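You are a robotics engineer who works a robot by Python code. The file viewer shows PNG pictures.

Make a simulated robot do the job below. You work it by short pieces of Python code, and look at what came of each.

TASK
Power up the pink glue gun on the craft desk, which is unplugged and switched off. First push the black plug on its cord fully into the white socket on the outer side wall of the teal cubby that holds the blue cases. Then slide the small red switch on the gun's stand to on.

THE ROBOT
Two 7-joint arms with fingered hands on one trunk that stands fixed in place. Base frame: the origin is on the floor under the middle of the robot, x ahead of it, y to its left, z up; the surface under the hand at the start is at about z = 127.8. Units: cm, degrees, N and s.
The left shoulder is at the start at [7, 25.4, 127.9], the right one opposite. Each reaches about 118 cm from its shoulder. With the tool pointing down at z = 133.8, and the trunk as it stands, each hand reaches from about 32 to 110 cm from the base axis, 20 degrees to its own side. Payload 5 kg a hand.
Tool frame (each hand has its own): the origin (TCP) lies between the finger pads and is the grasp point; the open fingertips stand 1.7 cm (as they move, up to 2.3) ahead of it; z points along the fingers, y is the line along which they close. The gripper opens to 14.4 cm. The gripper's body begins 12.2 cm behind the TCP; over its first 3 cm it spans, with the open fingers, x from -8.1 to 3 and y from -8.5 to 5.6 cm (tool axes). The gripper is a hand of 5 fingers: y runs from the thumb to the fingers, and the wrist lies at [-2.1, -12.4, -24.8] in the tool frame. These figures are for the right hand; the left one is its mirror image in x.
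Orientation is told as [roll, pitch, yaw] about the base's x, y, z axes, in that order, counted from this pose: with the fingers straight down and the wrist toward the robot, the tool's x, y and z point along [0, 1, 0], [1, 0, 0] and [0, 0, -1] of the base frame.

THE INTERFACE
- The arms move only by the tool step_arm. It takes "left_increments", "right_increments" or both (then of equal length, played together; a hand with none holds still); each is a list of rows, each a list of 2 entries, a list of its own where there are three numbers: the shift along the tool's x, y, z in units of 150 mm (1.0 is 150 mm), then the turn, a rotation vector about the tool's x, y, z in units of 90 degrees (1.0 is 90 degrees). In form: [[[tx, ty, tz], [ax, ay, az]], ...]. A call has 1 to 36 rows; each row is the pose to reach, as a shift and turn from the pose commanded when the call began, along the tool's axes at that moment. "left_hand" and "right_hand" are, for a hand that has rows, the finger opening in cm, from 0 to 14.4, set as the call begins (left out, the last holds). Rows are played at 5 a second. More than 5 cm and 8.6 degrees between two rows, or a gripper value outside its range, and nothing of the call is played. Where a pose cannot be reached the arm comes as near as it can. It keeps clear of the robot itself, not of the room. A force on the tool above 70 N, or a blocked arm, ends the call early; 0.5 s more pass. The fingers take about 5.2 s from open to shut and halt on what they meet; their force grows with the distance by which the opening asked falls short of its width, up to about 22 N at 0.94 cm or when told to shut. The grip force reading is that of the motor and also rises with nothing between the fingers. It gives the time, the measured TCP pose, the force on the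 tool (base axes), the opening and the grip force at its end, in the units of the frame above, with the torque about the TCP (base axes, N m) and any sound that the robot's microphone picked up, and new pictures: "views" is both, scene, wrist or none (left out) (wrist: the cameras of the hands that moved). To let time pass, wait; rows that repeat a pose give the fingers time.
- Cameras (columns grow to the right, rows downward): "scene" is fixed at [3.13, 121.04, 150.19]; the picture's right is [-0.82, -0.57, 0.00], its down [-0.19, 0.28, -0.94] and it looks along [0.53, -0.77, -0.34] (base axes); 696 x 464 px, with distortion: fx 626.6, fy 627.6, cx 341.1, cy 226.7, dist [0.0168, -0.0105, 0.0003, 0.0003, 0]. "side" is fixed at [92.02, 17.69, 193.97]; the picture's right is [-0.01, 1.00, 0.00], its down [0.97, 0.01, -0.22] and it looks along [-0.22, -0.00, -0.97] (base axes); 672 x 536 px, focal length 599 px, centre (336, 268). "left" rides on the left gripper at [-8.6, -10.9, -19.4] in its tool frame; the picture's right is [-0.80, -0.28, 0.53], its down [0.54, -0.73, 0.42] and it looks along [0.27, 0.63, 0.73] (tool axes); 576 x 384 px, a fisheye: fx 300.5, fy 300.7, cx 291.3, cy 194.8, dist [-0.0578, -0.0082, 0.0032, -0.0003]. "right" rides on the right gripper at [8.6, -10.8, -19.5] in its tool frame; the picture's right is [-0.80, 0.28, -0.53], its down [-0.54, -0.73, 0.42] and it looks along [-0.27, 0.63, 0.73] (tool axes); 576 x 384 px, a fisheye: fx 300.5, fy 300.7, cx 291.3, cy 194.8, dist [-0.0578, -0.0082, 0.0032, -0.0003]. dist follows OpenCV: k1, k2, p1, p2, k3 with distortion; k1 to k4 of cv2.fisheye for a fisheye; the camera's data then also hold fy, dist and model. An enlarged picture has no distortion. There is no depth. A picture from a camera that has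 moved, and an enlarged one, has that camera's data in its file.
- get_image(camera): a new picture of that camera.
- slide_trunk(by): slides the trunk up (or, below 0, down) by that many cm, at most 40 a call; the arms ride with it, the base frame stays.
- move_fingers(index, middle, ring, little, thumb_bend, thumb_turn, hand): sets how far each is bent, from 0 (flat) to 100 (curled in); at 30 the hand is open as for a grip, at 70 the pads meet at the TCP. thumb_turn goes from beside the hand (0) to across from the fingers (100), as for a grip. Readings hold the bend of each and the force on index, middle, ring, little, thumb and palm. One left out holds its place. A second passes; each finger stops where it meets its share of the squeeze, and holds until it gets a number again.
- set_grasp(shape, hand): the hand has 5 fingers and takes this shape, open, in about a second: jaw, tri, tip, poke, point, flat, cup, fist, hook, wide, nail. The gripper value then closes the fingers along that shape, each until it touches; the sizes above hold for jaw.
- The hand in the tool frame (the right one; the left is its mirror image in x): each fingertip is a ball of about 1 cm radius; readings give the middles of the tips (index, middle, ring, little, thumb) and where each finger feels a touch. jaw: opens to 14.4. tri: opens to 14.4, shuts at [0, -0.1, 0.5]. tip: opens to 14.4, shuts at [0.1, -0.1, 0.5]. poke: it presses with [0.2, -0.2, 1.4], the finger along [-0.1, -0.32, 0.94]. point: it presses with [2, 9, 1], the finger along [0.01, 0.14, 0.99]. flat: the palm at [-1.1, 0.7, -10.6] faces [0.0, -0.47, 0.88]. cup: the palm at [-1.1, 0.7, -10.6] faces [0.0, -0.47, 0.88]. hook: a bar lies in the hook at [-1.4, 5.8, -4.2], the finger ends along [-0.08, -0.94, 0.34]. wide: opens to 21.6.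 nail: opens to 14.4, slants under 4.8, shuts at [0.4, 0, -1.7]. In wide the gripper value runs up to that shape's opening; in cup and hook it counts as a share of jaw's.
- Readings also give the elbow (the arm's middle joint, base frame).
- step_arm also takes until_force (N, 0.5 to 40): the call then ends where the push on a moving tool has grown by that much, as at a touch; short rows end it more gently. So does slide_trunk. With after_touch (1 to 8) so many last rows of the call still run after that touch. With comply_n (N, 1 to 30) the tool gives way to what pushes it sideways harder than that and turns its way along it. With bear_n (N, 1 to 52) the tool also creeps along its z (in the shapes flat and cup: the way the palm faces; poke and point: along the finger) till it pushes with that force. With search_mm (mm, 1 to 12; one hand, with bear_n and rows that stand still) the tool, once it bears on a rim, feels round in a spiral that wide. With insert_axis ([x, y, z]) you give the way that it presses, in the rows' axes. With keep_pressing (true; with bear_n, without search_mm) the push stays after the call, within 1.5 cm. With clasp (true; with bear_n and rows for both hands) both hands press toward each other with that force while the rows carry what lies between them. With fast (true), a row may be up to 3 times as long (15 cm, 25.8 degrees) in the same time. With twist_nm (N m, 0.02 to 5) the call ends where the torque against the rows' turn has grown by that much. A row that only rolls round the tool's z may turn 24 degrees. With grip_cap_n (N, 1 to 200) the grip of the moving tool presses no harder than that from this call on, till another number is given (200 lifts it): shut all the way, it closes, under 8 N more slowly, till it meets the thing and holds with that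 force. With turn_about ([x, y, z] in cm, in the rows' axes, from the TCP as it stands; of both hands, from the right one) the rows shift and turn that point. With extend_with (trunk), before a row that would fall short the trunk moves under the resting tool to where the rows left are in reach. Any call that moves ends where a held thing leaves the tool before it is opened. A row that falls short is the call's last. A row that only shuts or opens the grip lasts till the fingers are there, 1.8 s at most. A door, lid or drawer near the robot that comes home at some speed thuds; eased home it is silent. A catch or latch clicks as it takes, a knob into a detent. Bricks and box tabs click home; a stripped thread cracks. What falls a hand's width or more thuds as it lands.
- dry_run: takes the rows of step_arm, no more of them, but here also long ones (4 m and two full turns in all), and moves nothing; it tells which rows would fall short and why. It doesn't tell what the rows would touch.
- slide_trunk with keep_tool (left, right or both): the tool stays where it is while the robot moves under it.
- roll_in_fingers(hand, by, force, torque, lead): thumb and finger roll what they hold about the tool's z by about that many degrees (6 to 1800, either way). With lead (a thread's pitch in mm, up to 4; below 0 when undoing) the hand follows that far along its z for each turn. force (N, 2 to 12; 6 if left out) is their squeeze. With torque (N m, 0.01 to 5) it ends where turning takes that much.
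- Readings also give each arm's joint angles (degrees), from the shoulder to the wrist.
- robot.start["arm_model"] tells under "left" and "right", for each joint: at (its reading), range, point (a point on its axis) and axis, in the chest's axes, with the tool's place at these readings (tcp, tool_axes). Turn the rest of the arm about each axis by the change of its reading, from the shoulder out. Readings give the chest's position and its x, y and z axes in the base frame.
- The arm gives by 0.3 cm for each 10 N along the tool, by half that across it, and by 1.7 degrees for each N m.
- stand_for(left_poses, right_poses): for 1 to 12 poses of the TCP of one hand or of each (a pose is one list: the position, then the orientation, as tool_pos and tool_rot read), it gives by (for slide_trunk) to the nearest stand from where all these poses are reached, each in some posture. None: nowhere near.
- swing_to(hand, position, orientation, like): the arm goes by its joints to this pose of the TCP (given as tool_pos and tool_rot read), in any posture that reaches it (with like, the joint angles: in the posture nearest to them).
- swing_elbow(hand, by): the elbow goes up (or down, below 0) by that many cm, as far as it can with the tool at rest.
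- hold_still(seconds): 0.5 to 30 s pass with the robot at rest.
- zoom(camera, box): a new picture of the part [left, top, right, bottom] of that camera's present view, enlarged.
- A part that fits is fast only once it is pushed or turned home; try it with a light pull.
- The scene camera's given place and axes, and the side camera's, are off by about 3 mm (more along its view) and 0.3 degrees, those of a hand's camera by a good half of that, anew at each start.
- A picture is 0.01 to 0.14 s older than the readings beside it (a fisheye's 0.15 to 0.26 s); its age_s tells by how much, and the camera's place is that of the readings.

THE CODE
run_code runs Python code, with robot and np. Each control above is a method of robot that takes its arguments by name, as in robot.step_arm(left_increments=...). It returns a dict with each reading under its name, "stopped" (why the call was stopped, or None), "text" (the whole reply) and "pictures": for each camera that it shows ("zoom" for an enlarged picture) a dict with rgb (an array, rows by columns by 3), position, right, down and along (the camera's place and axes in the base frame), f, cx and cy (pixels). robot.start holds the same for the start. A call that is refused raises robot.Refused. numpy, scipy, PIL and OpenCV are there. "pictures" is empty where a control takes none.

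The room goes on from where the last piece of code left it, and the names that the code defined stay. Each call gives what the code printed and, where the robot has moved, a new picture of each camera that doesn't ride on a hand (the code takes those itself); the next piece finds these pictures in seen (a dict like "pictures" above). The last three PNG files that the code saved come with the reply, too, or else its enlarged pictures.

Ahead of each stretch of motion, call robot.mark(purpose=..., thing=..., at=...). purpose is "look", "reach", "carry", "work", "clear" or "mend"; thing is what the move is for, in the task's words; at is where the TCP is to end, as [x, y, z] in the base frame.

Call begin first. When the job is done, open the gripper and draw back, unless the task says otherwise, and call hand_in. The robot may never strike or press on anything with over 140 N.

Request:
begin()

```text
The code runs in /workdir/runs/start0.
t: 0.0
left_tool_pos: [51.21, 41.56, 111.8]
left_tool_rot: [-0.1, 0.1, 0.0]
left_ft_force: [-0.4, 0.2, -0.1]
left_wrist_torque: [0.02, -0.02, 0.01]
left_finger_gap: 14.36
left_finger_force: 0.1
left_shape: jaw
left_bend: [30.0, 30.0, 30.0, 30.0, 30.0, 97.0]
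left_finger forces: [0.0, 0.0, 0.0, 0.0, 0.1, 0.0]
left_fingertips: [[-0.91, 8.14, 0.59], [1.56, 8.26, 0.61], [3.9, 8.32, 0.03], [6.08, 8.0, -2.56], [-0.02, -8.33, 0.32]]
left_joint angles: [11.9, 67.3, 16.1, 140.6, 68.5, -98.9, 40.7]
left_elbow: [13.73, 68.64, 111.81]
right_tool_pos: [83.75, -8.12, 130.44]
right_tool_rot: [-0.1, 0.1, -0.1]
right_ft_force: [-0.5, -0.2, 0.2]
right_wrist_torque: [0.03, 0.0, 0.01]
right_finger_gap: 14.4
right_finger_force: 0.1
right_shape: jaw
right_bend: [30.0, 30.0, 30.0, 30.0, 30.0, 97.0]
right_finger forces: [0.1, 0.0, 0.0, 0.0, 0.0, 0.0]
right_fingertips: [[0.94, 8.16, 0.5], [-1.58, 8.17, 0.62], [-3.93, 8.19, -0.01], [-6.13, 7.95, -2.56], [-0.01, -8.32, 0.24]]
right_joint angles: [80.0, 11.5, -34.1, 85.5, 33.6, -114.9, 35.9]
right_elbow: [53.0, -33.0, 122.55]
trunk travel left (down, up): [-37.6, 56.4]
chest position: [0.63, 0.28, 127.78]
chest axes: [[1.0, -0.0002, -0.0052], [0.0002, 1.0, -0.0019], [0.0052, 0.0019, 1.0]]
at 0 s; pictures: scene, side
```

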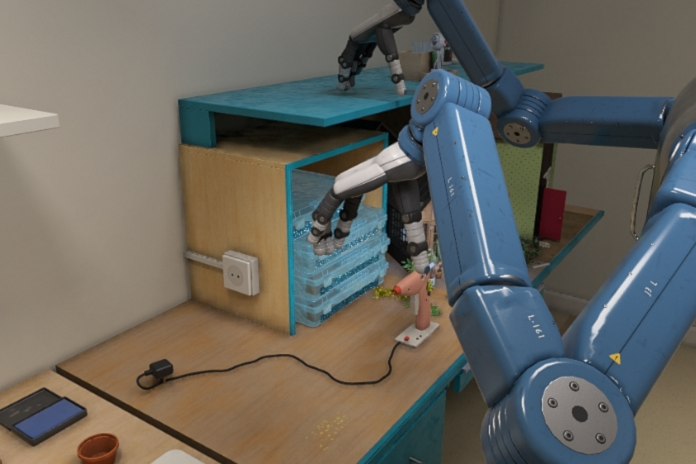

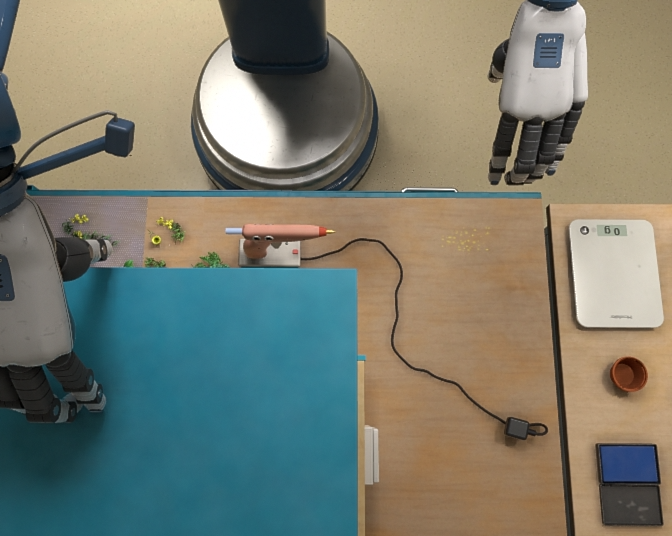

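```python
from PIL import Image
import cv2
print(robot.start.keys())
for k,v in robot.start['pictures'].items():
    print(k,{a:b for a,b in v.items() if a!='rgb'})
print(robot.start['arm_model'])
z1=robot.zoom(camera='side',box=[480,395,570,465])
z2=robot.zoom(camera='scene',box=[120,340,210,400])
z3=robot.zoom(camera='scene',box=[195,235,285,305])
for z in (z1,z2,z3): print({a:b for a,b in z['pictures']['zoom'].items() if a!='rgb'}, z['pictures']['zoom']['rgb'].shape)
```

```text
dict_keys(['stopped', 'text', 't', 'left_tool_pos', 'left_tool_rot', 'left_ft_force', 'left_wrist_torque', 'left_finger_gap', 'left_finger_force', 'left_shape', 'left_bend', 'left_finger forces', 'left_fingertips', 'left_joint angles', 'left_elbow', 'right_tool_pos', 'right_tool_rot', 'right_ft_force', 'right_wrist_torque', 'right_finger_gap', 'right_finger_force', 'right_shape', 'right_bend', 'right_finger forces', 'right_fingertips', 'right_joint angles', 'right_elbow', 'trunk travel left (down, up)', 'chest position', 'chest axes', 'pictures', 'arm_model'])
scene {'position': array([  3.13, 121.04, 150.19]), 'right': array([-0.8226, -0.5686,  0.    ]), 'down': array([-0.1934,  0.2798, -0.9404]), 'along': array([ 0.5347, -0.7736, -0.3401]), 'f': 626.6, 'cx': 341.1, 'cy': 226.7, 'fy': 627.6, 'dist': array([ 0.0168, -0.0105,  0.0003,  0.0003,  0.    ]), 'model': 'radial', 'age_s': 0.123}
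right {'position': array([ 73.05,   0.31, 149.98]), 'right': array([ 0.2841, -0.7958,  0.5348]), 'down': array([-0.726 , -0.5429, -0.4222]), 'along': array([ 0.6263, -0.2682, -0.7319]), 'f': 300.5, 'cx': 291.3, 'cy': 194.8, 'fy': 300.7, 'dist': array([-0.0578, -0.0082,  0.0032, -0.0003]), 'model': 'fisheye', 'age_s': 0.16}
left {'position': array([ 40.34,  32.87, 131.3 ]), 'right': array([-0.2842, -0.7964, -0.5339]), 'down': array([-0.725 ,  0.5428, -0.4238]), 'along': array([ 0.6273,  0.2666, -0.7317]), 'f': 300.5, 'cx': 291.3, 'cy': 194.8, 'fy': 300.7, 'dist': array([-0.0578, -0.0082,  0.0032, -0.0003]), 'model': 'fisheye', 'age_s': 0.221}
side {'position': array([ 92.02,  17.69, 193.97]), 'right': array([-0.0052,  1.    ,  0.    ]), 'down': array([ 0.9748,  0.005 , -0.2228]), 'along': array([-0.2228, -0.0012, -0.9749]), 'f': 599.1, 'cx': 336.0, 'cy': 268.0, 'age_s': 0.107}
{'left': {'at': [11.89, 67.26, 16.05, 140.56, 68.48, -98.95, 40.66], 'range': [[-66.0, 170.0], [-23.0, 147.0], [-147.0, 147.0], [2.0, 144.0], [-164.0, 164.0], [-115.0, 115.0], [-172.0, 172.0]], 'point': [[6.34, 16.92, 0.11], [6.34, 25.13, 0.13], [7.48, 38.09, -5.15], [13.27, 68.7, -15.88], [22.76, 62.12, -7.51], [37.43, 43.16, 9.46], [40.78, 43.17, 5.1]], 'axis': [[0.0, -1.0, -0.0019], [0.9775, -0.0004, 0.2111], [-0.0816, -0.923, 0.3761], [0.4574, -0.3699, -0.8087], [-0.4995, 0.6455, -0.5778], [-0.5167, -0.7573, -0.3994], [-0.6092, -0.0026, 0.793]], 'slides': [False, False, False, False, False, False, False], 'tcp': [50.09, 41.11, -15.25], 'tool_axes': [[0.0, 1.0, 0.0032], [1.0, 0.0, 0.0093], [0.0093, 0.0032, -1.0]]}, 'right': {'at': [79.99, 11.53, -34.11, 85.48, 33.64, -114.9, 35.95], 'range': [[-66.0, 170.0], [-23.0, 147.0], [-147.0, 147.0], [2.0, 144.0], [-164.0, 164.0], [-115.0, 115.0], [-172.0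, 172.0]], 'point': [[6.34, -17.41, 0.04], [6.34, -25.62, 0.03], [19.9, -28.42, -2.3], [52.41, -33.03, -4.92], [60.23, -26.55, 5.1], [69.79, -10.97, 28.09], [73.14, -10.96, 23.73]], 'axis': [[0.0, -1.0, -0.0019], [-0.1688, 0.0019, -0.9857], [0.9657, -0.1996, -0.1658], [-0.0685, -0.8124, 0.5791], [0.3256, 0.5304, 0.7827], [0.4654, -0.8105, 0.3557], [0.6094, 0.002, -0.7929]], 'slides': [False, False, False, False, False, False, False], 'tcp': [82.46, -8.78, 3.39], 'tool_axes': [[0.0, 1.0, 0.0026], [1.0, 0.0, 0.0095], [0.0095, 0.0026, -1.0]]}}
{'position': array([ 92.02,  17.69, 193.97]), 'right': array([-0.0052,  1.    ,  0.    ]), 'down': array([ 0.9748,  0.005 , -0.2228]), 'along': array([-0.2228, -0.0012, -0.9749]), 'f': 4473.3, 'cx': -1075.2, 'cy': -941.6, 'age_s': 0.107} (536, 672, 3)
{'position': array([  3.13, 121.04, 150.19]), 'right': array([-0.8226, -0.5686,  0.    ]), 'down': array([-0.1934,  0.2798, -0.9404]), 'along': array([ 0.5347, -0.7736, -0.3401]), 'f': 4811.4, 'cx': 1697.4, 'cy': -866.4, 'age_s': 0.123} (460, 696, 3)
{'position': array([  3.13, 121.04, 150.19]), 'right': array([-0.8226, -0.5686,  0.    ]), 'down': array([-0.1934,  0.2798, -0.9404]), 'along': array([ 0.5347, -0.7736, -0.3401]), 'f': 4120.0, 'cx': 1012.4, 'cy': -54.2, 'age_s': 0.123} (460, 696, 3)
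at 0 s; pictures: 002_zoom.png, 003_zoom.png, 004_zoom.png
```

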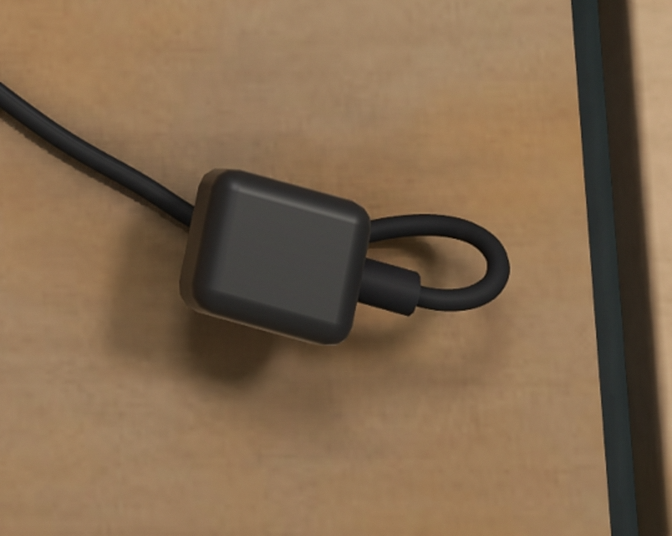

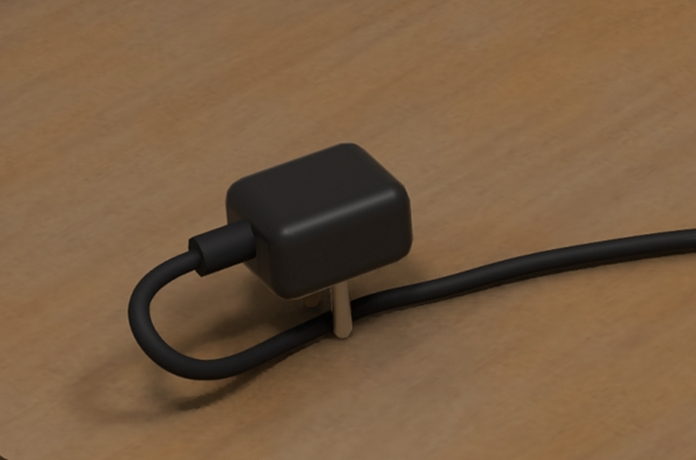

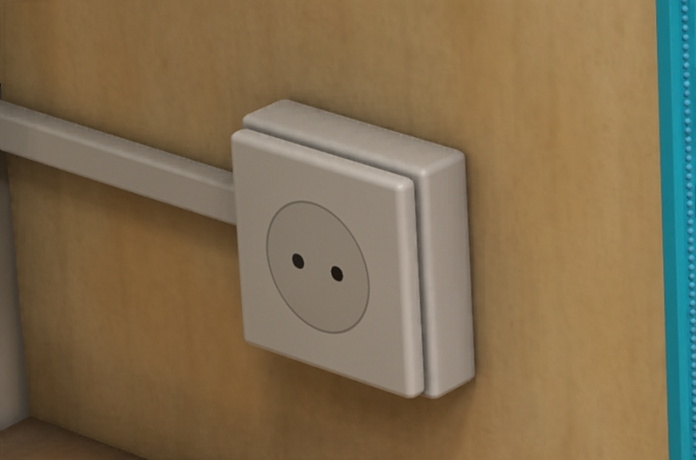

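```python
Z={}
def zoom(cam,box,name=None):
    r=robot.zoom(camera=cam,box=box)['pictures']['zoom']
    if name: Z[name]=r
    return r
def save(p,fn,gain=1.0,gamma=1.0,scale=1):
    a=(p['rgb'] if isinstance(p,dict) else p).astype(float)/255
    a=np.clip(a*gain,0,1)**gamma
    im=Image.fromarray((a*255).astype(np.uint8))
    if scale!=1: im=im.resize((int(im.width*scale),int(im.height*scale)),Image.BICUBIC)
    im.save(fn)
Z['plug_side']=z1['pictures']['zoom'];Z['plug_scene']=z2['pictures']['zoom'];Z['sock_scene']=z3['pictures']['zoom']
p=zoom('scene',[135,355,183,392],'plug_scene2'); save(p,'a.png',1.5,0.7,1.5)
p=zoom('side',[220,205,350,285],'gun_side'); save(p,'b.png',1,1,1.5)
L=robot.get_image(camera='left')['pictures']['left']; save(L,'c.png',1,1,2)
```

```text
at 0 s; pictures: a.png, b.png, c.png
```

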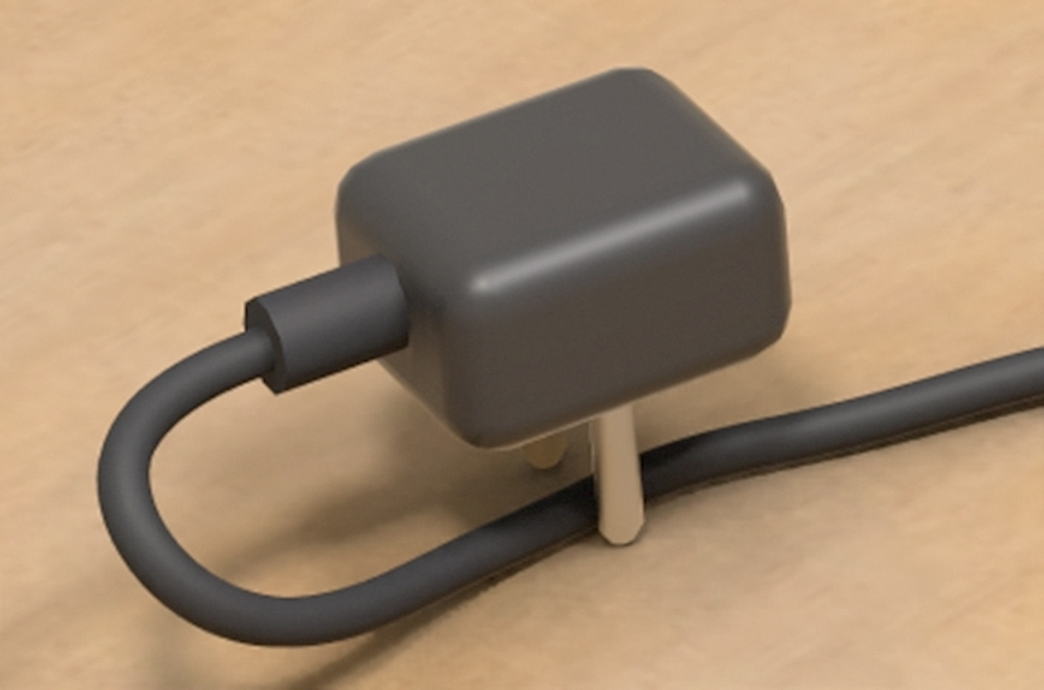

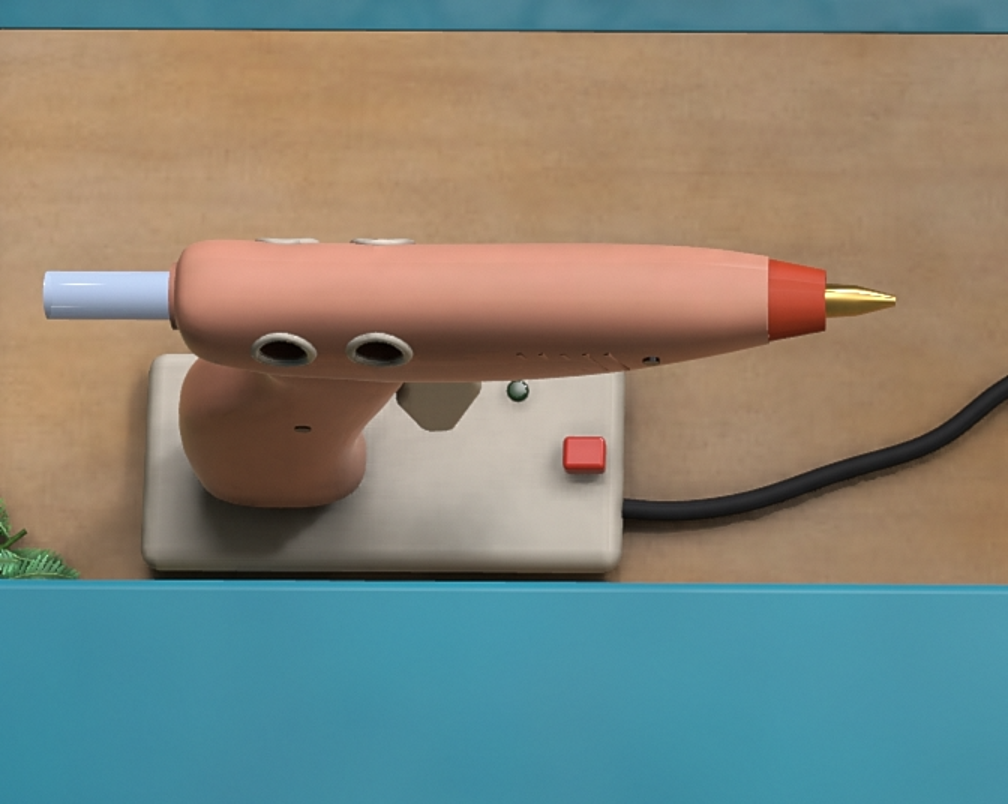

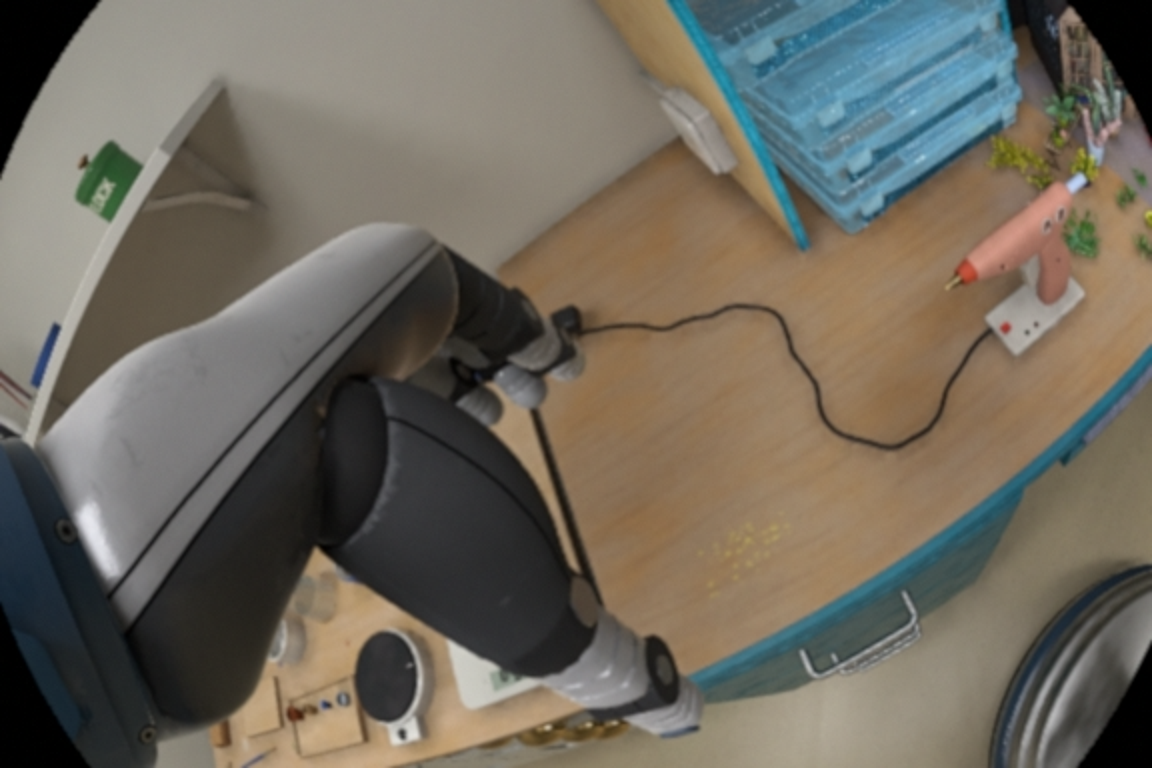

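```python
from scipy.spatial.transform import Rotation as Rot
from scipy.optimize import least_squares
np.set_printoptions(precision=2,suppress=True,linewidth=150)
def ray(p,u,v):
    f=p['f'];fy=p.get('fy',f)
    x=(u-p['cx'])/f;y=(v-p['cy'])/fy
    if p.get('model')=='fisheye':
        K=np.array([[f,0,p['cx']],[0,fy,p['cy']],[0,0,1.]])
        x,y=cv2.fisheye.undistortPoints(np.array([[[u,v]]],float),K,np.array(p['dist'],float))[0,0]
    elif p.get('model')=='radial':
        K=np.array([[f,0,p['cx']],[0,fy,p['cy']],[0,0,1.]])
        x,y=cv2.undistortPoints(np.array([[[u,v]]],float),K,np.array(p['dist'],float))[0,0]
    d=np.array(p['along'])+x*np.array(p['right'])+y*np.array(p['down'])
    return np.array(p['position'],float),d/np.linalg.norm(d)
def proj(p,X):
    X=np.atleast_2d(np.array(X,float))-p['position']
    M=np.array([p['right'],p['down'],p['along']]).T
    c=np.linalg.solve(M,X.T).T
    x=c[:,0]/c[:,2];y=c[:,1]/c[:,2]
    if p.get('model')=='fisheye':
        r=np.hypot(c[:,0],c[:,1]);th=np.arctan2(r,c[:,2]);k=p['dist']
        td=th*(1+k[0]*th**2+k[1]*th**4+k[2]*th**6+k[3]*th**8)
        x=c[:,0]/r*td;y=c[:,1]/r*td
    elif p.get('model')=='radial':
        k1,k2,p1,p2,k3=p['dist'];r2=x*x+y*y;s=1+k1*r2+k2*r2**2+k3*r2**3
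        x,y=x*s+2*p1*x*y+p2*(r2+2*x*x),y*s+p1*(r2+2*y*y)+2*p2*x*y
    return np.c_[p['cx']+p['f']*x,p['cy']+p.get('fy',p['f'])*y]
def tri(*obs):
    A=np.zeros((3,3));b=np.zeros(3);rs=[ray(*o) for o in obs]
    for o,d in rs:
        M=np.eye(3)-np.outer(d,d);A+=M;b+=M@o
    X=np.linalg.solve(A,b)
    return X,[round(float(np.linalg.norm(np.cross(X-o,d))),2) for o,d in rs]
def onplane(p,u,v,val,ax=2):
    o,d=ray(p,u,v);return o+d*(val-o[ax])/d[ax]
S0=robot.start['pictures']
p=zoom('scene',[375,300,465,360],'stand_scene'); save(p,'a.png',1.2,0.8,1.5)
p=zoom('side',[325,415,425,495],'sock_side'); save(p,'b.png',1,1,1.5)
p=zoom('left',[480,125,555,185],'stand_left'); save(p,'c.png',1,1,1.5)
print('plug top ctr',tri((Z['plug_side'],283,257),(Z['plug_scene'],318,188)))
print('relief end',tri((Z['plug_side'],417,294),(Z['plug_scene'],197,258)))
print('desk corner',tri((S0['side'],303,260),(S0['scene'],399,343),(L,496,165)))
print('nozzle',tri((S0['side'],335,231),(L,473,145)))
print('switch',tri((S0['side'],295.3,251.5),(S0['scene'],407,338),(L,502.5,164)))
```

```text
plug top ctr (array([96.04, 50.98, 80.52]), [0.02, 0.02])
relief end (array([96.9 , 54.38, 79.87]), [0.06, 0.06])
desk corner (array([63.42, 10.44, 76.81]), [0.5, 0.12, 0.6])
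nozzle (array([61.91, 17.2 , 91.98]), [0.17, 0.17])
switch (array([62.09,  9.23, 77.94]), [0.17, 0.09, 0.25])
at 0 s; pictures: a.png, b.png, c.png
```

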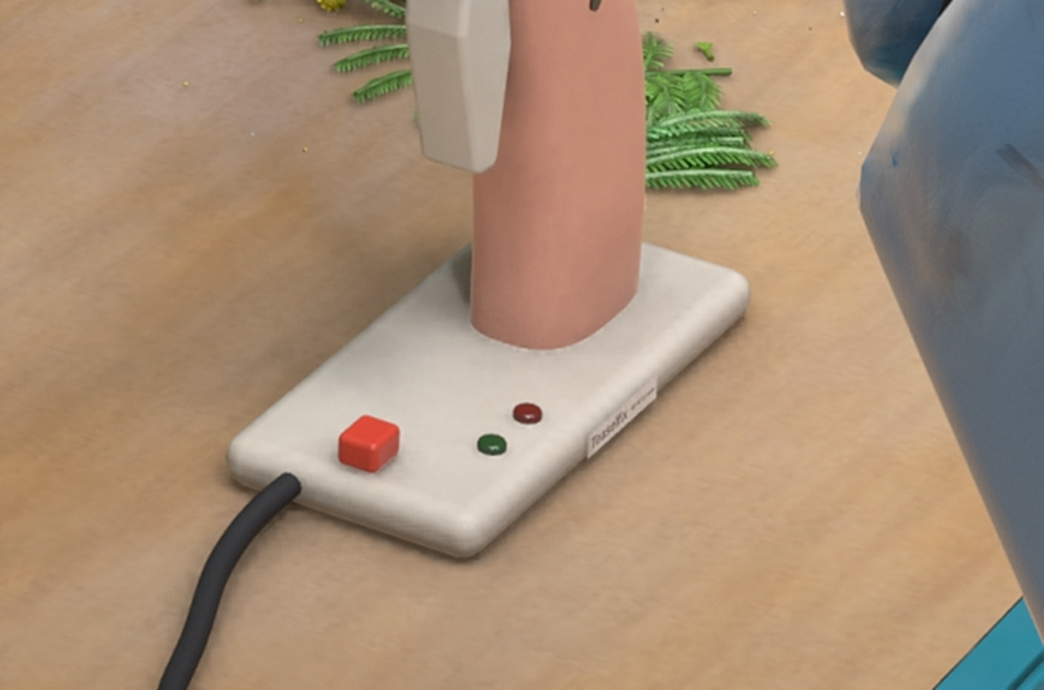

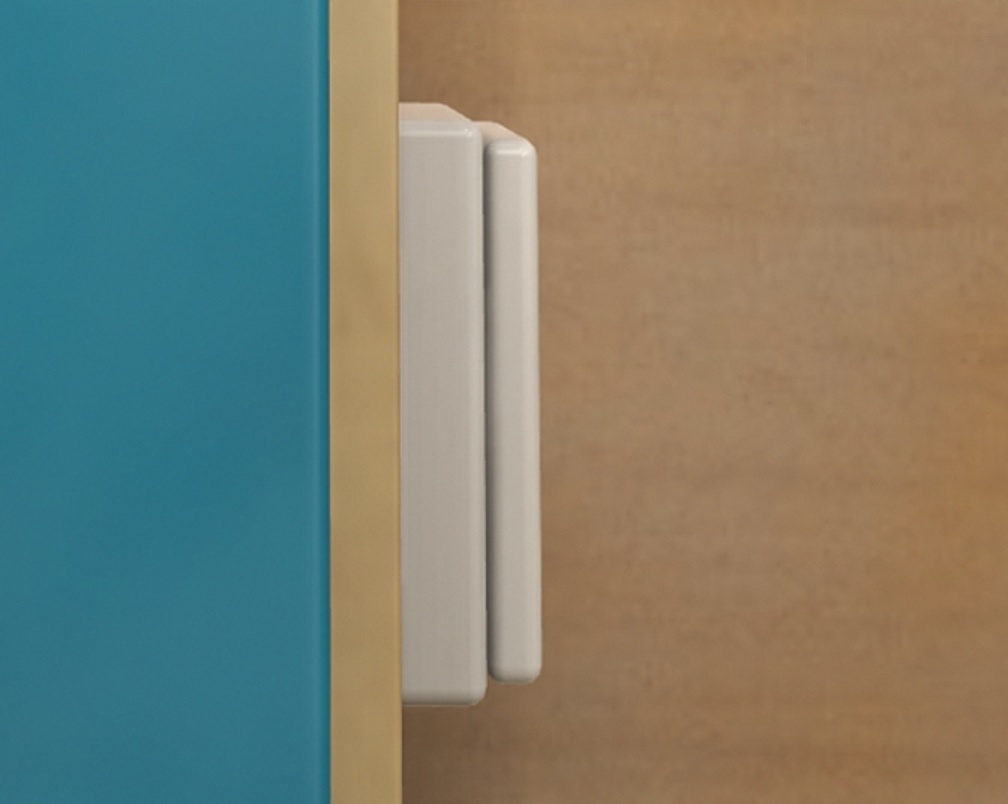

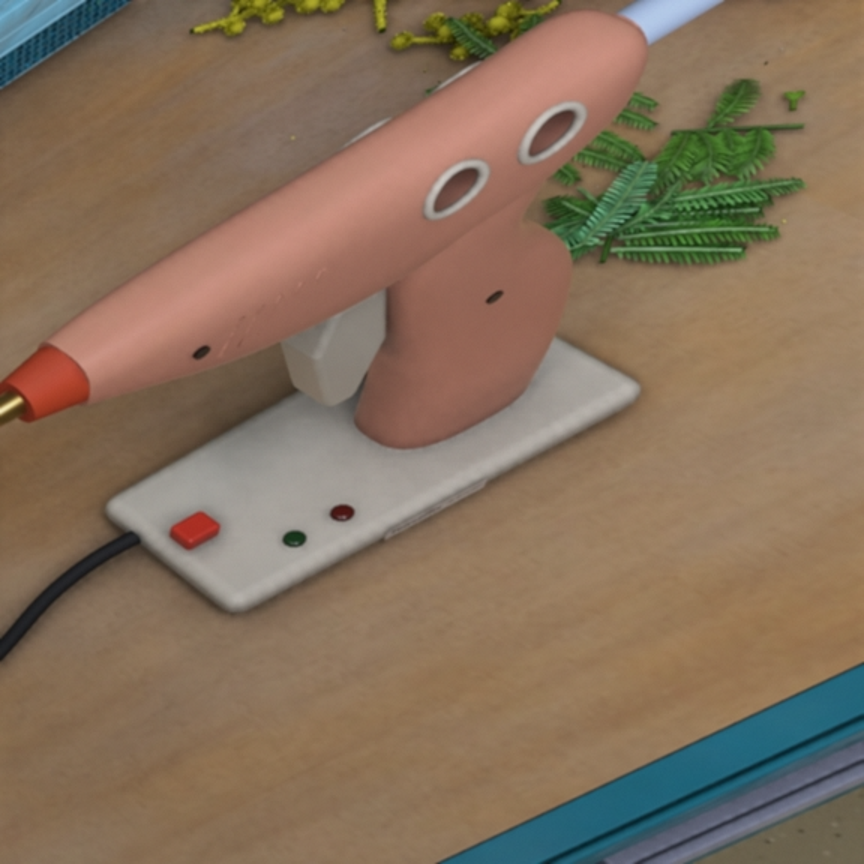

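```python
ss=Z['sock_side'];sc=Z['sock_scene']
print('plate top near corner',tri((ss,530/1.5,146/1.5),(sc,401,184)))
print('plate top far corner',tri((ss,535/1.5,677/1.5),(sc,236,135)))
print('box top near corner',tri((ss,474/1.5,127/1.5),(sc,426,172)))
print('box top far corner',tri((ss,480/1.5,699/1.5),(sc,247,119)))
# silhouettes of the plug
p=zoom('side',[492,405,552,453],'plug_side2'); save(p,'a.png',1.3,0.7,1.5)
p=zoom('left',[265,143,305,178],'plug_left0'); save(p,'b.png',1.3,0.7,1.5)
p=zoom('left',[318,35,378,95],'sock_left0'); save(p,'c.png',1.2,0.8,1.5)
print('cubby front bottom', onplane(S0['scene'],292,335,76), tri((S0['scene'],292,335),(L,403,124)))
print('shelf front corner', tri((S0['scene'],324,119),(S0['side'],357,269)))
print('cubby top front corner', tri((S0['scene'],287,166),(S0['side'],366,356)))
print('desk back', onplane(S0['scene'],192,300,76),onplane(S0['scene'],56,365,76))
```

```text
plate top near corner (array([95.85, 24.42, 93.55]), [0.03, 0.03])
plate top far corner (array([103.93,  24.38,  93.49]), [0.08, 0.08])
box top near corner (array([95.53, 23.5 , 93.76]), [0.05, 0.05])
box top far corner (array([104.23,  23.5 ,  93.74]), [0.08, 0.08])
cubby front bottom [86.7  20.48 76.  ] (array([86.88, 20.06, 75.62]), [0.17, 0.17])
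shelf front corner (array([ 77.05,  20.02, 127.8 ]), [0.05, 0.05])
cubby top front corner (array([ 85.91,  21.45, 117.17]), [0.03, 0.03])
desk back [119.86  21.12  76.  ] [120.59  59.37  76.  ]
at 0 s; pictures: a.png, b.png, c.png
```

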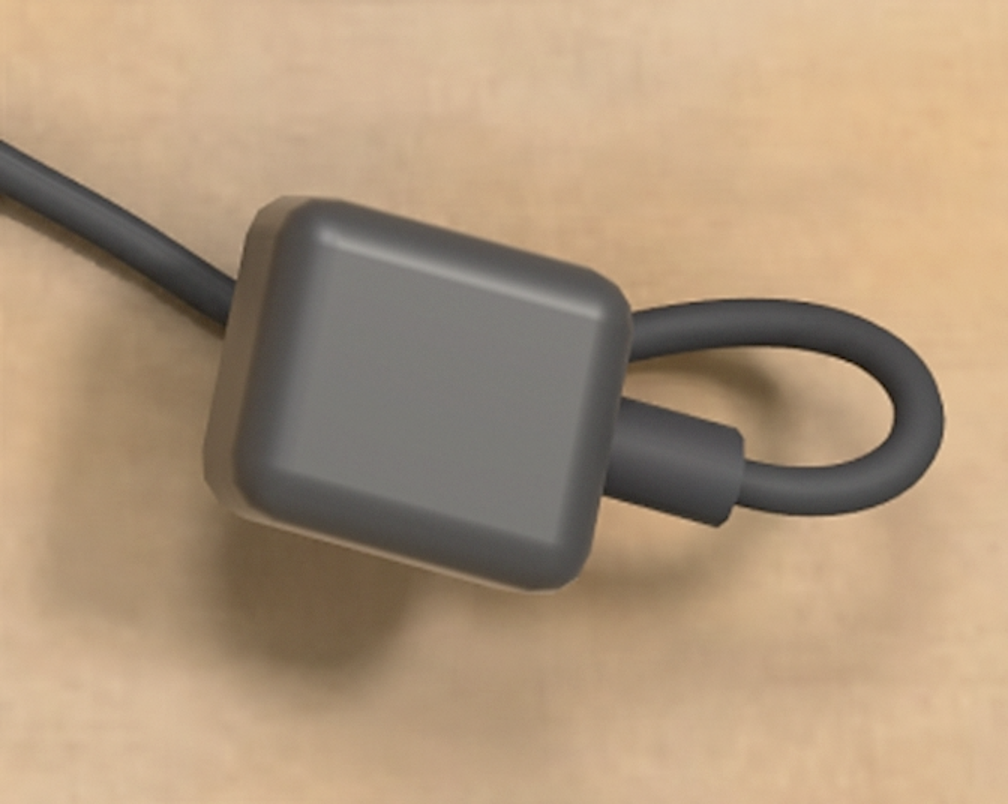

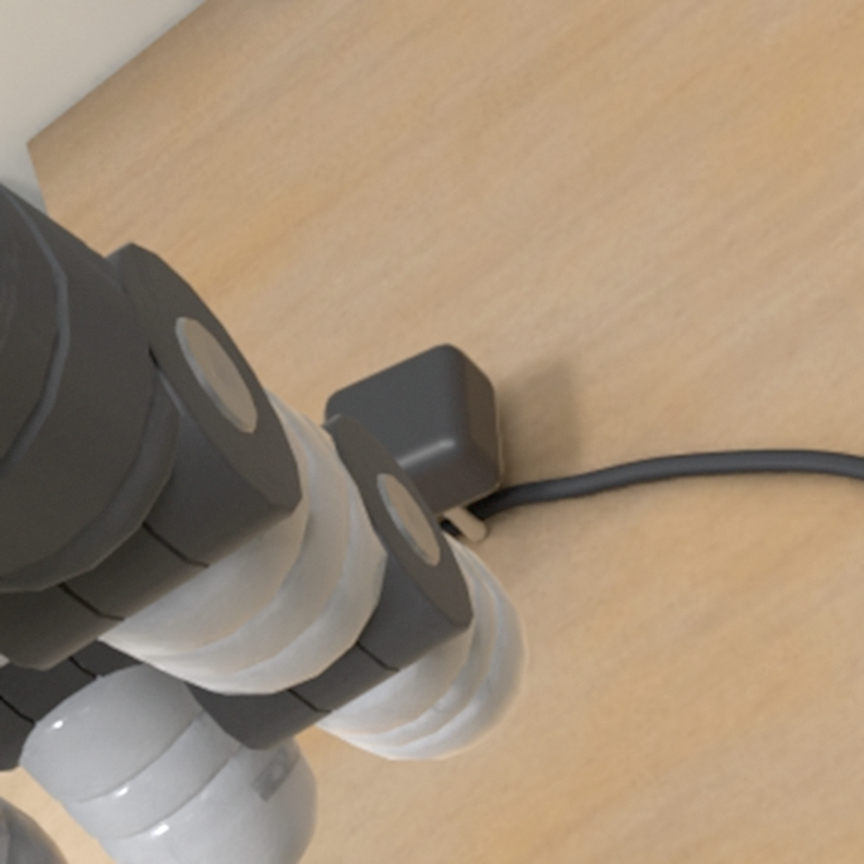

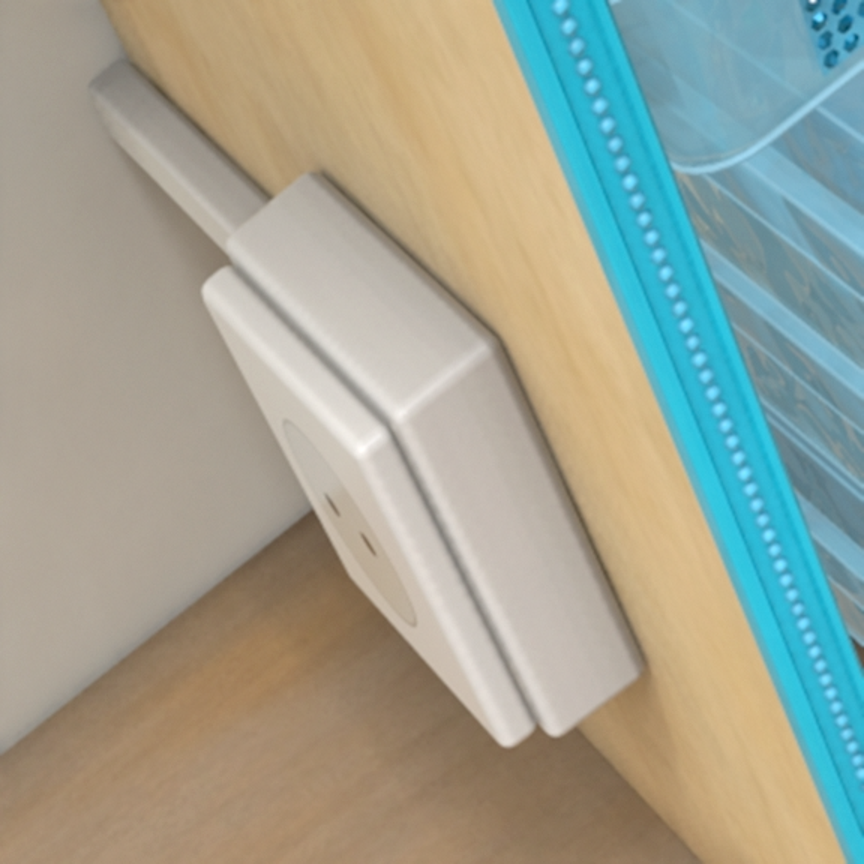

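```python
sl=Z['sock_left0']
print('hole far',tri((sl,333/1.5,505/1.5),(sc,298,261)), onplane(sc,298,261,24.5,1))
print('hole near',tri((sl,368/1.5,543/1.5),(sc,337,273.5)), onplane(sc,337,273.5,24.5,1))
from scipy.spatial import ConvexHull
def sph(n=400):
    i=np.arange(n)+.5;ph=np.arccos(1-2*i/n);t=np.pi*(1+5**.5)*i
    return np.c_[np.cos(t)*np.sin(ph),np.sin(t)*np.sin(ph),np.cos(ph)]
SP=sph()
def rbox(h,r):
    c=np.array([[a,b,d] for a in(-1,1) for b in(-1,1) for d in(-1,1)])*(np.array(h)-r)
    return (c[:,None]+r*SP[None]).reshape(-1,3)
def sil_res(p,P,pts):
    e=ConvexHull(proj(p,P)).equations
    return (pts@e[:,:2].T+e[:,2]).max(1)
o_side=np.array([(278,197),(330,198),(400,214),(500,242),(590,268),(622,290),(632,315),(620,390),(600,510),(590,560),(575,582),(550,592),(510,591),(400,562),(300,533),(235,514),(212,495),(204,470),(213,400),(240,270),(250,222),(260,208)])/1.5
o_sc=np.array([(337,210),(342,180),(365,160),(450,126),(550,90),(615,69),(645,68),(668,80),(720,125),(770,170),(784,205),(790,290),(785,330),(765,352),(700,378),(560,430),(505,449),(475,446),(455,432),(400,385),(340,255)])/1.5
o_l=np.array([(328,405),(345,387),(400,363),(440,345),(458,349),(480,370),(494,392),(501,450),(500,485),(470,502)])/1.5
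def res(x):
    R=Rot.from_rotvec(x[3:6]).as_matrix()
    P=rbox(x[6:9],x[9])@R.T+x[:3]
    return np.r_[sil_res(Z['plug_side2'],P,o_side),sil_res(Z['plug_scene2'],P+x[10]*Z['plug_scene2']['right'],o_sc),sil_res(Z['plug_left0'],P+x[11]*L['right']+x[12]*L['down'],o_l)]
r=least_squares(res,[96,51,79.3,0,0,-0.25,1.8,2.1,1.3,.5,0,0,0])
print(r.x,np.degrees(r.x[3:6]),np.std(r.fun))
Rp0=Rot.from_rotvec(r.x[3:6]).as_matrix();Cp0=r.x[:3].copy();print(Rp0)
print('pin tip',tri((Z['plug_scene2'],621/1.5,528/1.5),(Z['plug_left0'],478/1.5,532/1.5)))
for s in(-1,1):
  for l in (0,1.7,1.9):
    print(s,l,proj(Z['plug_scene2'],Cp0+r.x[10]*Z['plug_scene2']['right']+Rp0@[s*.95,0,-r.x[8]-l])*1.5)
```

```text
hole far (array([101.42,  24.  ,  88.93]), [0.11, 0.11]) [100.99  24.5   89.33]
hole near (array([99.51, 24.01, 88.95]), [0.09, 0.09]) [99.09 24.5  89.33]
[96.08 51.07 79.57  0.03  0.01 -0.25  1.8   1.97  1.21  0.61  0.07  0.61 -0.09] [  1.47   0.63 -14.55] 0.6624250098564031
[[ 0.97  0.25  0.01]
 [-0.25  0.97 -0.03]
 [-0.01  0.02  1.  ]]
pin tip (array([95.55, 50.96, 76.12]), [0.14, 0.14])
-1 0 [[612.54 388.56]]
-1 1.7 [[625.01 524.77]]
-1 1.9 [[626.47 540.72]]
1 0 [[534.49 316.93]]
1 1.7 [[547.15 452.01]]
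1 1.9 [[548.63 467.82]]
at 0 s; pictures: none, as the robot has not moved
```

```python
R0=np.array([[0,1,0],[1,0,0],[0,0,-1.]])
def Rm(rpy): return Rot.from_euler('xyz',rpy,degrees=True).as_matrix()@R0
def rpy(R): return Rot.from_matrix(R@R0.T).as_euler('xyz',degrees=True)
st=robot.start
def pose(h='left',s=None):
    s=s or st
    return np.array(s[h+'_tool_pos'],float),Rm(s[h+'_tool_rot'])
def row(p0,Ra,p,R):
    return [list(map(float,Ra.T@(np.array(p)-p0)/15)),list(map(float,Rot.from_matrix(Ra.T@R).as_rotvec(degrees=True)/90))]
G=[96.1,50.5,80.5,0,0,-14.5]
for a in (0,15,30):
    I=[100.2,26.5,89.3,-90+a,0,0]
    Gg=[96.1,50.5,80.5,a,0,-14.5]
    print(a,robot.stand_for(left_poses=[Gg,I])['text'])
print(robot.stand_for(left_poses=[G,[100.2,26.5,89.3,-90,0,0]],right_poses=[[83.75,-8.12,130.44,0,0,0]]*2)['text'])
p0,Ra=pose()
print(robot.dry_run(left_increments=[row(p0,Ra,[96,50.5,90],Rm([0,0,-14.5])),row(p0,Ra,G[:3],Rm(G[3:])),row(p0,Ra,[100,32,89.3],Rm([-90,0,0]))])['text'])
AM=robot.start['arm_model']
def fk(h,q,chest=None):
    m=AM[h];T=np.eye(4);pts=[]
    for i in range(7):
        a=np.array(m['axis'][i]);a/=np.linalg.norm(a);pt=np.array(m['point'][i])
        pts.append((T@np.r_[pt,1])[:3])
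        Ri=Rot.from_rotvec(a*np.radians(q[i]-m['at'][i])).as_matrix()
        Ti=np.eye(4);Ti[:3,:3]=Ri;Ti[:3,3]=pt-Ri@pt;T=T@Ti
    C=np.array(robot.start['chest axes']).T;c=np.array(robot.start['chest position'])+np.array([0,0,chest or 0])
    return c+C@(T@np.r_[m['tcp'],1])[:3],C@T[:3,:3]@np.array(m['tool_axes']).T,np.array(pts)@C.T+c
def ik(h,p,R,q0,dz=0):
    rg=np.array(AM[h]['range'])
    def f(q):
        a,b,_=fk(h,q,dz)
        return np.r_[a-p,Rot.from_matrix(b.T@R).as_rotvec(degrees=True)*.5,0.002*(q-q0)]
    r=least_squares(f,np.clip(q0,rg[:,0]+.1,rg[:,1]-.1),bounds=(rg[:,0],rg[:,1]))
    return r.x,np.linalg.norm(r.fun[:6]),fk(h,r.x,dz)[2][[3,5]]
for dz in (0,-10,-15,-20,-25,-30):
    q,e,el=ik('left',np.array(G[:3]),Rm(G[3:]),np.array(AM['left']['at']),dz);print(dz,'G',q,round(e,2),el.ravel())
    q,e,el=ik('left',np.array([100.2,26.5,89.3]),Rm([-90,0,0]),q,dz);print(dz,'I',q,round(e,2),el.ravel())
    q,e,el=ik('right',*pose('right'),np.array(AM['right']['at']),dz);print(dz,'R',q,round(e,2),el.ravel())
Rr=robot.get_image(camera='right')['pictures']['right'];save(Rr,'a.png',1,1,2)
```

```text
0 by: -30.0
15 by: -30.0
30 by: -20.0
by: None
left hand would fall short: row 3 (row 3: the arm is stretched; short by 13.3 cm and 59.0 degrees; the last pose is in reach with the trunk moved by -15.0 cm; with extend_with the robot looks for a place from which the rows are in reach)
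left fingertips at the last pose, as now bent (base frame): [[108.0, 31.4, 90.5], [108.1, 31.3, 88.0], [108.2, 31.9, 85.7], [108.0, 34.6, 83.5], [91.6, 31.6, 89.6]]
0 G [ 52.79  28.46 -17.81  43.1   47.59 -60.46 -27.75] 0.0 [ 42.18  46.76 105.3   84.59  55.67 105.32]
0 I [ 59.09  14.53  18.36   8.94  87.42 -68.91 -21.98] 2.75 [ 47.32  38.22 107.56  84.58  50.04  88.85]
0 R [  80.24   11.02  -34.52   84.     33.36 -114.23   35.72] 0.0 [ 53.09 -32.33 122.82  71.35 -10.18 155.29]
-10 G [ 55.96  31.3  -18.66  51.08  47.28 -69.21 -22.08] 0.0 [ 42.46  48.75  97.87  84.59  55.67 105.32]
-10 I [ 62.86  14.9   17.21  13.29  85.27 -72.39 -13.7 ] 0.01 [ 48.51  38.44 100.3   87.76  51.31  87.18]
-10 R [  91.77    9.97  -36.56   74.26   38.58 -115.     34.76] 0.0 [ 53.3  -31.39 122.08  71.35 -10.18 155.29]
-15 G [ 58.61  32.14 -18.95  53.14  47.24 -73.2  -20.33] 0.0 [ 43.06  49.33  94.7   84.59  55.67 105.32]
-15 I [ 57.46  13.69  14.9   30.76  84.9  -72.33  -0.94] 0.0 [46.95 37.36 91.34 87.77 51.32 87.17]
-15 R [  97.44    8.56  -36.87   67.89   39.71 -115.     32.94] 0.0 [ 52.79 -30.23 121.64  71.35 -10.18 155.29]
-20 G [ 61.83  32.63 -19.26  54.14  47.18 -76.95 -19.1 ] 0.0 [ 43.84  49.66  91.85  84.59  55.67 105.32]
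-20 I [ 56.96  13.6   13.92  38.31  83.57 -72.46   6.49] 0.0 [46.8  37.23 85.99 87.77 51.32 87.17]
-20 R [ 102.87    6.03  -35.52   60.15   38.44 -115.     29.63] 0.0 [ 51.9  -28.23 121.02  71.35 -10.18 155.29]
-25 G [ 65.58  32.78 -19.62  54.14  47.02 -80.44 -18.34] 0.0 [ 44.76  49.75  89.31  84.59  55.67 105.32]
-25 I [ 57.9   13.64  13.46  43.16  81.84 -72.89  12.5 ] 0.0 [47.16 37.23 81.66 87.77 51.32 87.17]
-25 R [ 108.74    2.68  -32.96   50.41   35.32 -114.24   25.19] 0.0 [ 50.36 -25.63 120.66  71.35 -10.18 155.29]
-30 G [ 69.83  32.59 -20.05  53.15  46.7  -83.64 -18.01] 0.0 [ 45.74  49.59  87.1   84.59  55.67 105.32]
-30 I [ 59.78  13.65  13.34  46.32  79.86 -73.61  17.6 ] 0.0 [47.83 37.23 77.98 87.77 51.32 87.17]
-30 R [ 116.83   -0.44  -33.18   36.76   34.94 -110.74   20.86] 0.0 [ 47.38 -23.06 121.56  71.35 -10.18 155.29]
at 0 s; pictures: scene, side, a.png
```

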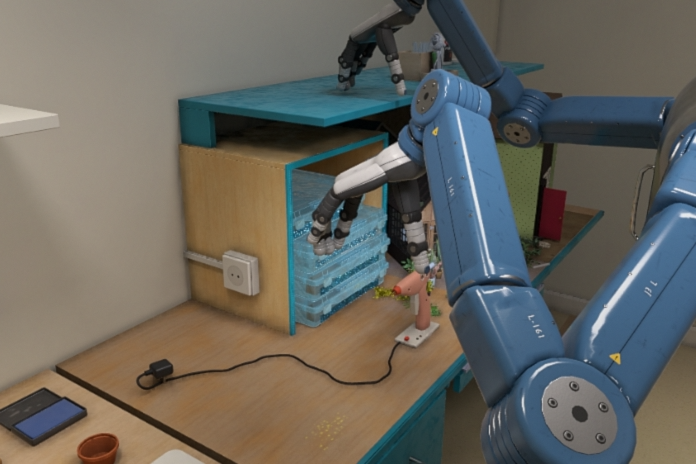

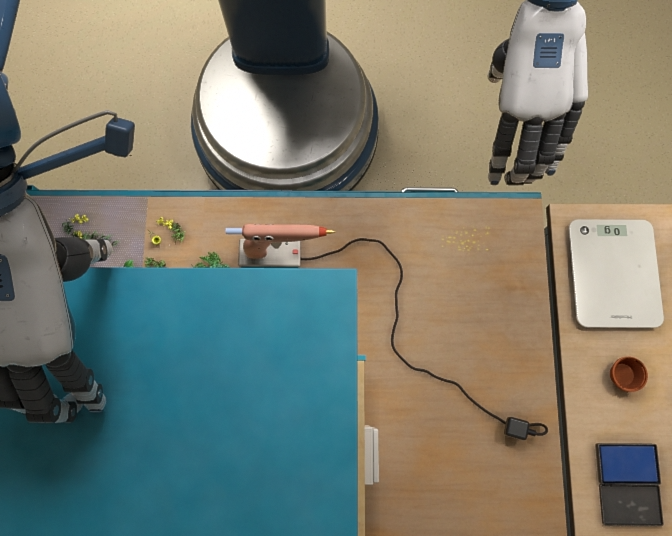

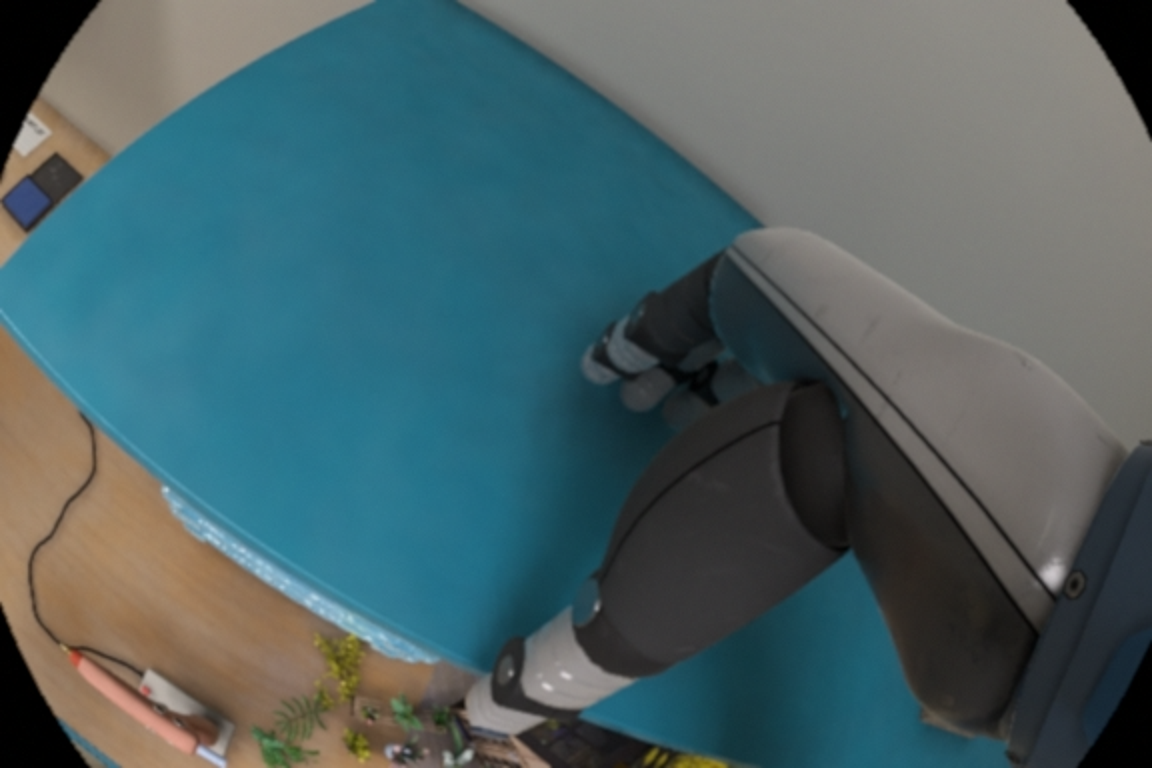

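```python
print('white shelf back corner',tri((S0['scene'],58,116),(L,111,40)))
for uv in [(0,124),(0,104),(58,114)]: print(uv,[onplane(S0['scene'],*uv,z) for z in (125,130,135)])
for uv in [(111,40),(80,73),(50,125),(20,200)]: print(uv,ray(L,*uv)[1])
print(tri((S0['scene'],58,116),(L,78,74)))
for dz in (-18,-20,-22):
    q,e,el=ik('left',np.array([96,50.5,111.8]),Rm([0,0,-14.5]),np.array(AM['left']['at']),0)
print(q,e,el)
p0,Ra=pose();p1,Rb=pose('right')
print(robot.dry_run(left_increments=[row(p0,Ra,[96,50.5,110],Rm([0,0,-14.5]))],right_increments=[row(p1,Rb,[62,-16,134],Rm([0,-25,0]))])['text'])
print(robot.dry_run(right_increments=[row(p1,Rb,[62,-16,134],Rm([0,0,0]))])['text'])
print(ik('right',np.array([62,-16,134]),Rm([0,-25,0]),np.array(AM['right']['at']),0))
```

```text
white shelf back corner (array([106.25,  58.79, 131.31]), [0.3, 0.3])
(0, 124) [array([139.71,  52.12, 125.  ]), array([112.6,  65.8, 130. ]), array([ 85.49,  79.48, 135.  ])]
(0, 104) [array([166.67,  37.58, 125.  ]), array([134.21,  54.15, 130.  ]), array([101.74,  70.71, 135.  ])]
(58, 114) [array([141.05,  37.76, 125.  ]), array([113.68,  54.29, 130.  ]), array([ 86.3 ,  70.82, 135.  ])]
(111, 40) [0.93 0.37 0.  ]
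(80, 73) [0.87 0.49 0.02]
(50, 125) [0.77 0.64 0.02]
(20, 200) [0.58 0.81 0.01]
(array([ 96.25,  64.86, 132.97]), [0.09, 0.09])
[ 70.86  32.59 -20.15  53.03  46.65 -84.52 -17.87] 0.002957987976028647 [[ 45.93  49.59 117.8 ]
 [ 84.49  55.67 136.62]]
every row is in reach
left fingertips at the last pose, as now bent (base frame): [[103.5, 47.5, 109.8], [104.2, 49.9, 109.7], [104.9, 52.1, 110.3], [105.2, 54.3, 112.9], [87.9, 52.5, 110.0]]
right fingertips at the last pose, as now bent (base frame): [[69.5, -15.4, 137.0], [69.6, -17.9, 136.9], [69.4, -20.2, 137.5], [68.1, -22.4, 139.7], [54.5, -16.3, 130.2]]
every row is in reach
right fingertips at the last pose, as now bent (base frame): [[70.0, -15.4, 133.5], [70.1, -17.9, 133.4], [70.2, -20.2, 134.0], [69.9, -22.4, 136.6], [53.6, -16.3, 133.7]]
(array([  82.87,   38.79,  -41.83,  134.64,   48.03, -115.  ,   63.36]), np.float64(0.0009636125243727219), array([[ 44.93, -52.83, 125.71],
       [ 40.24, -18.13, 151.24]]))
at 0 s; pictures: scene, side
```

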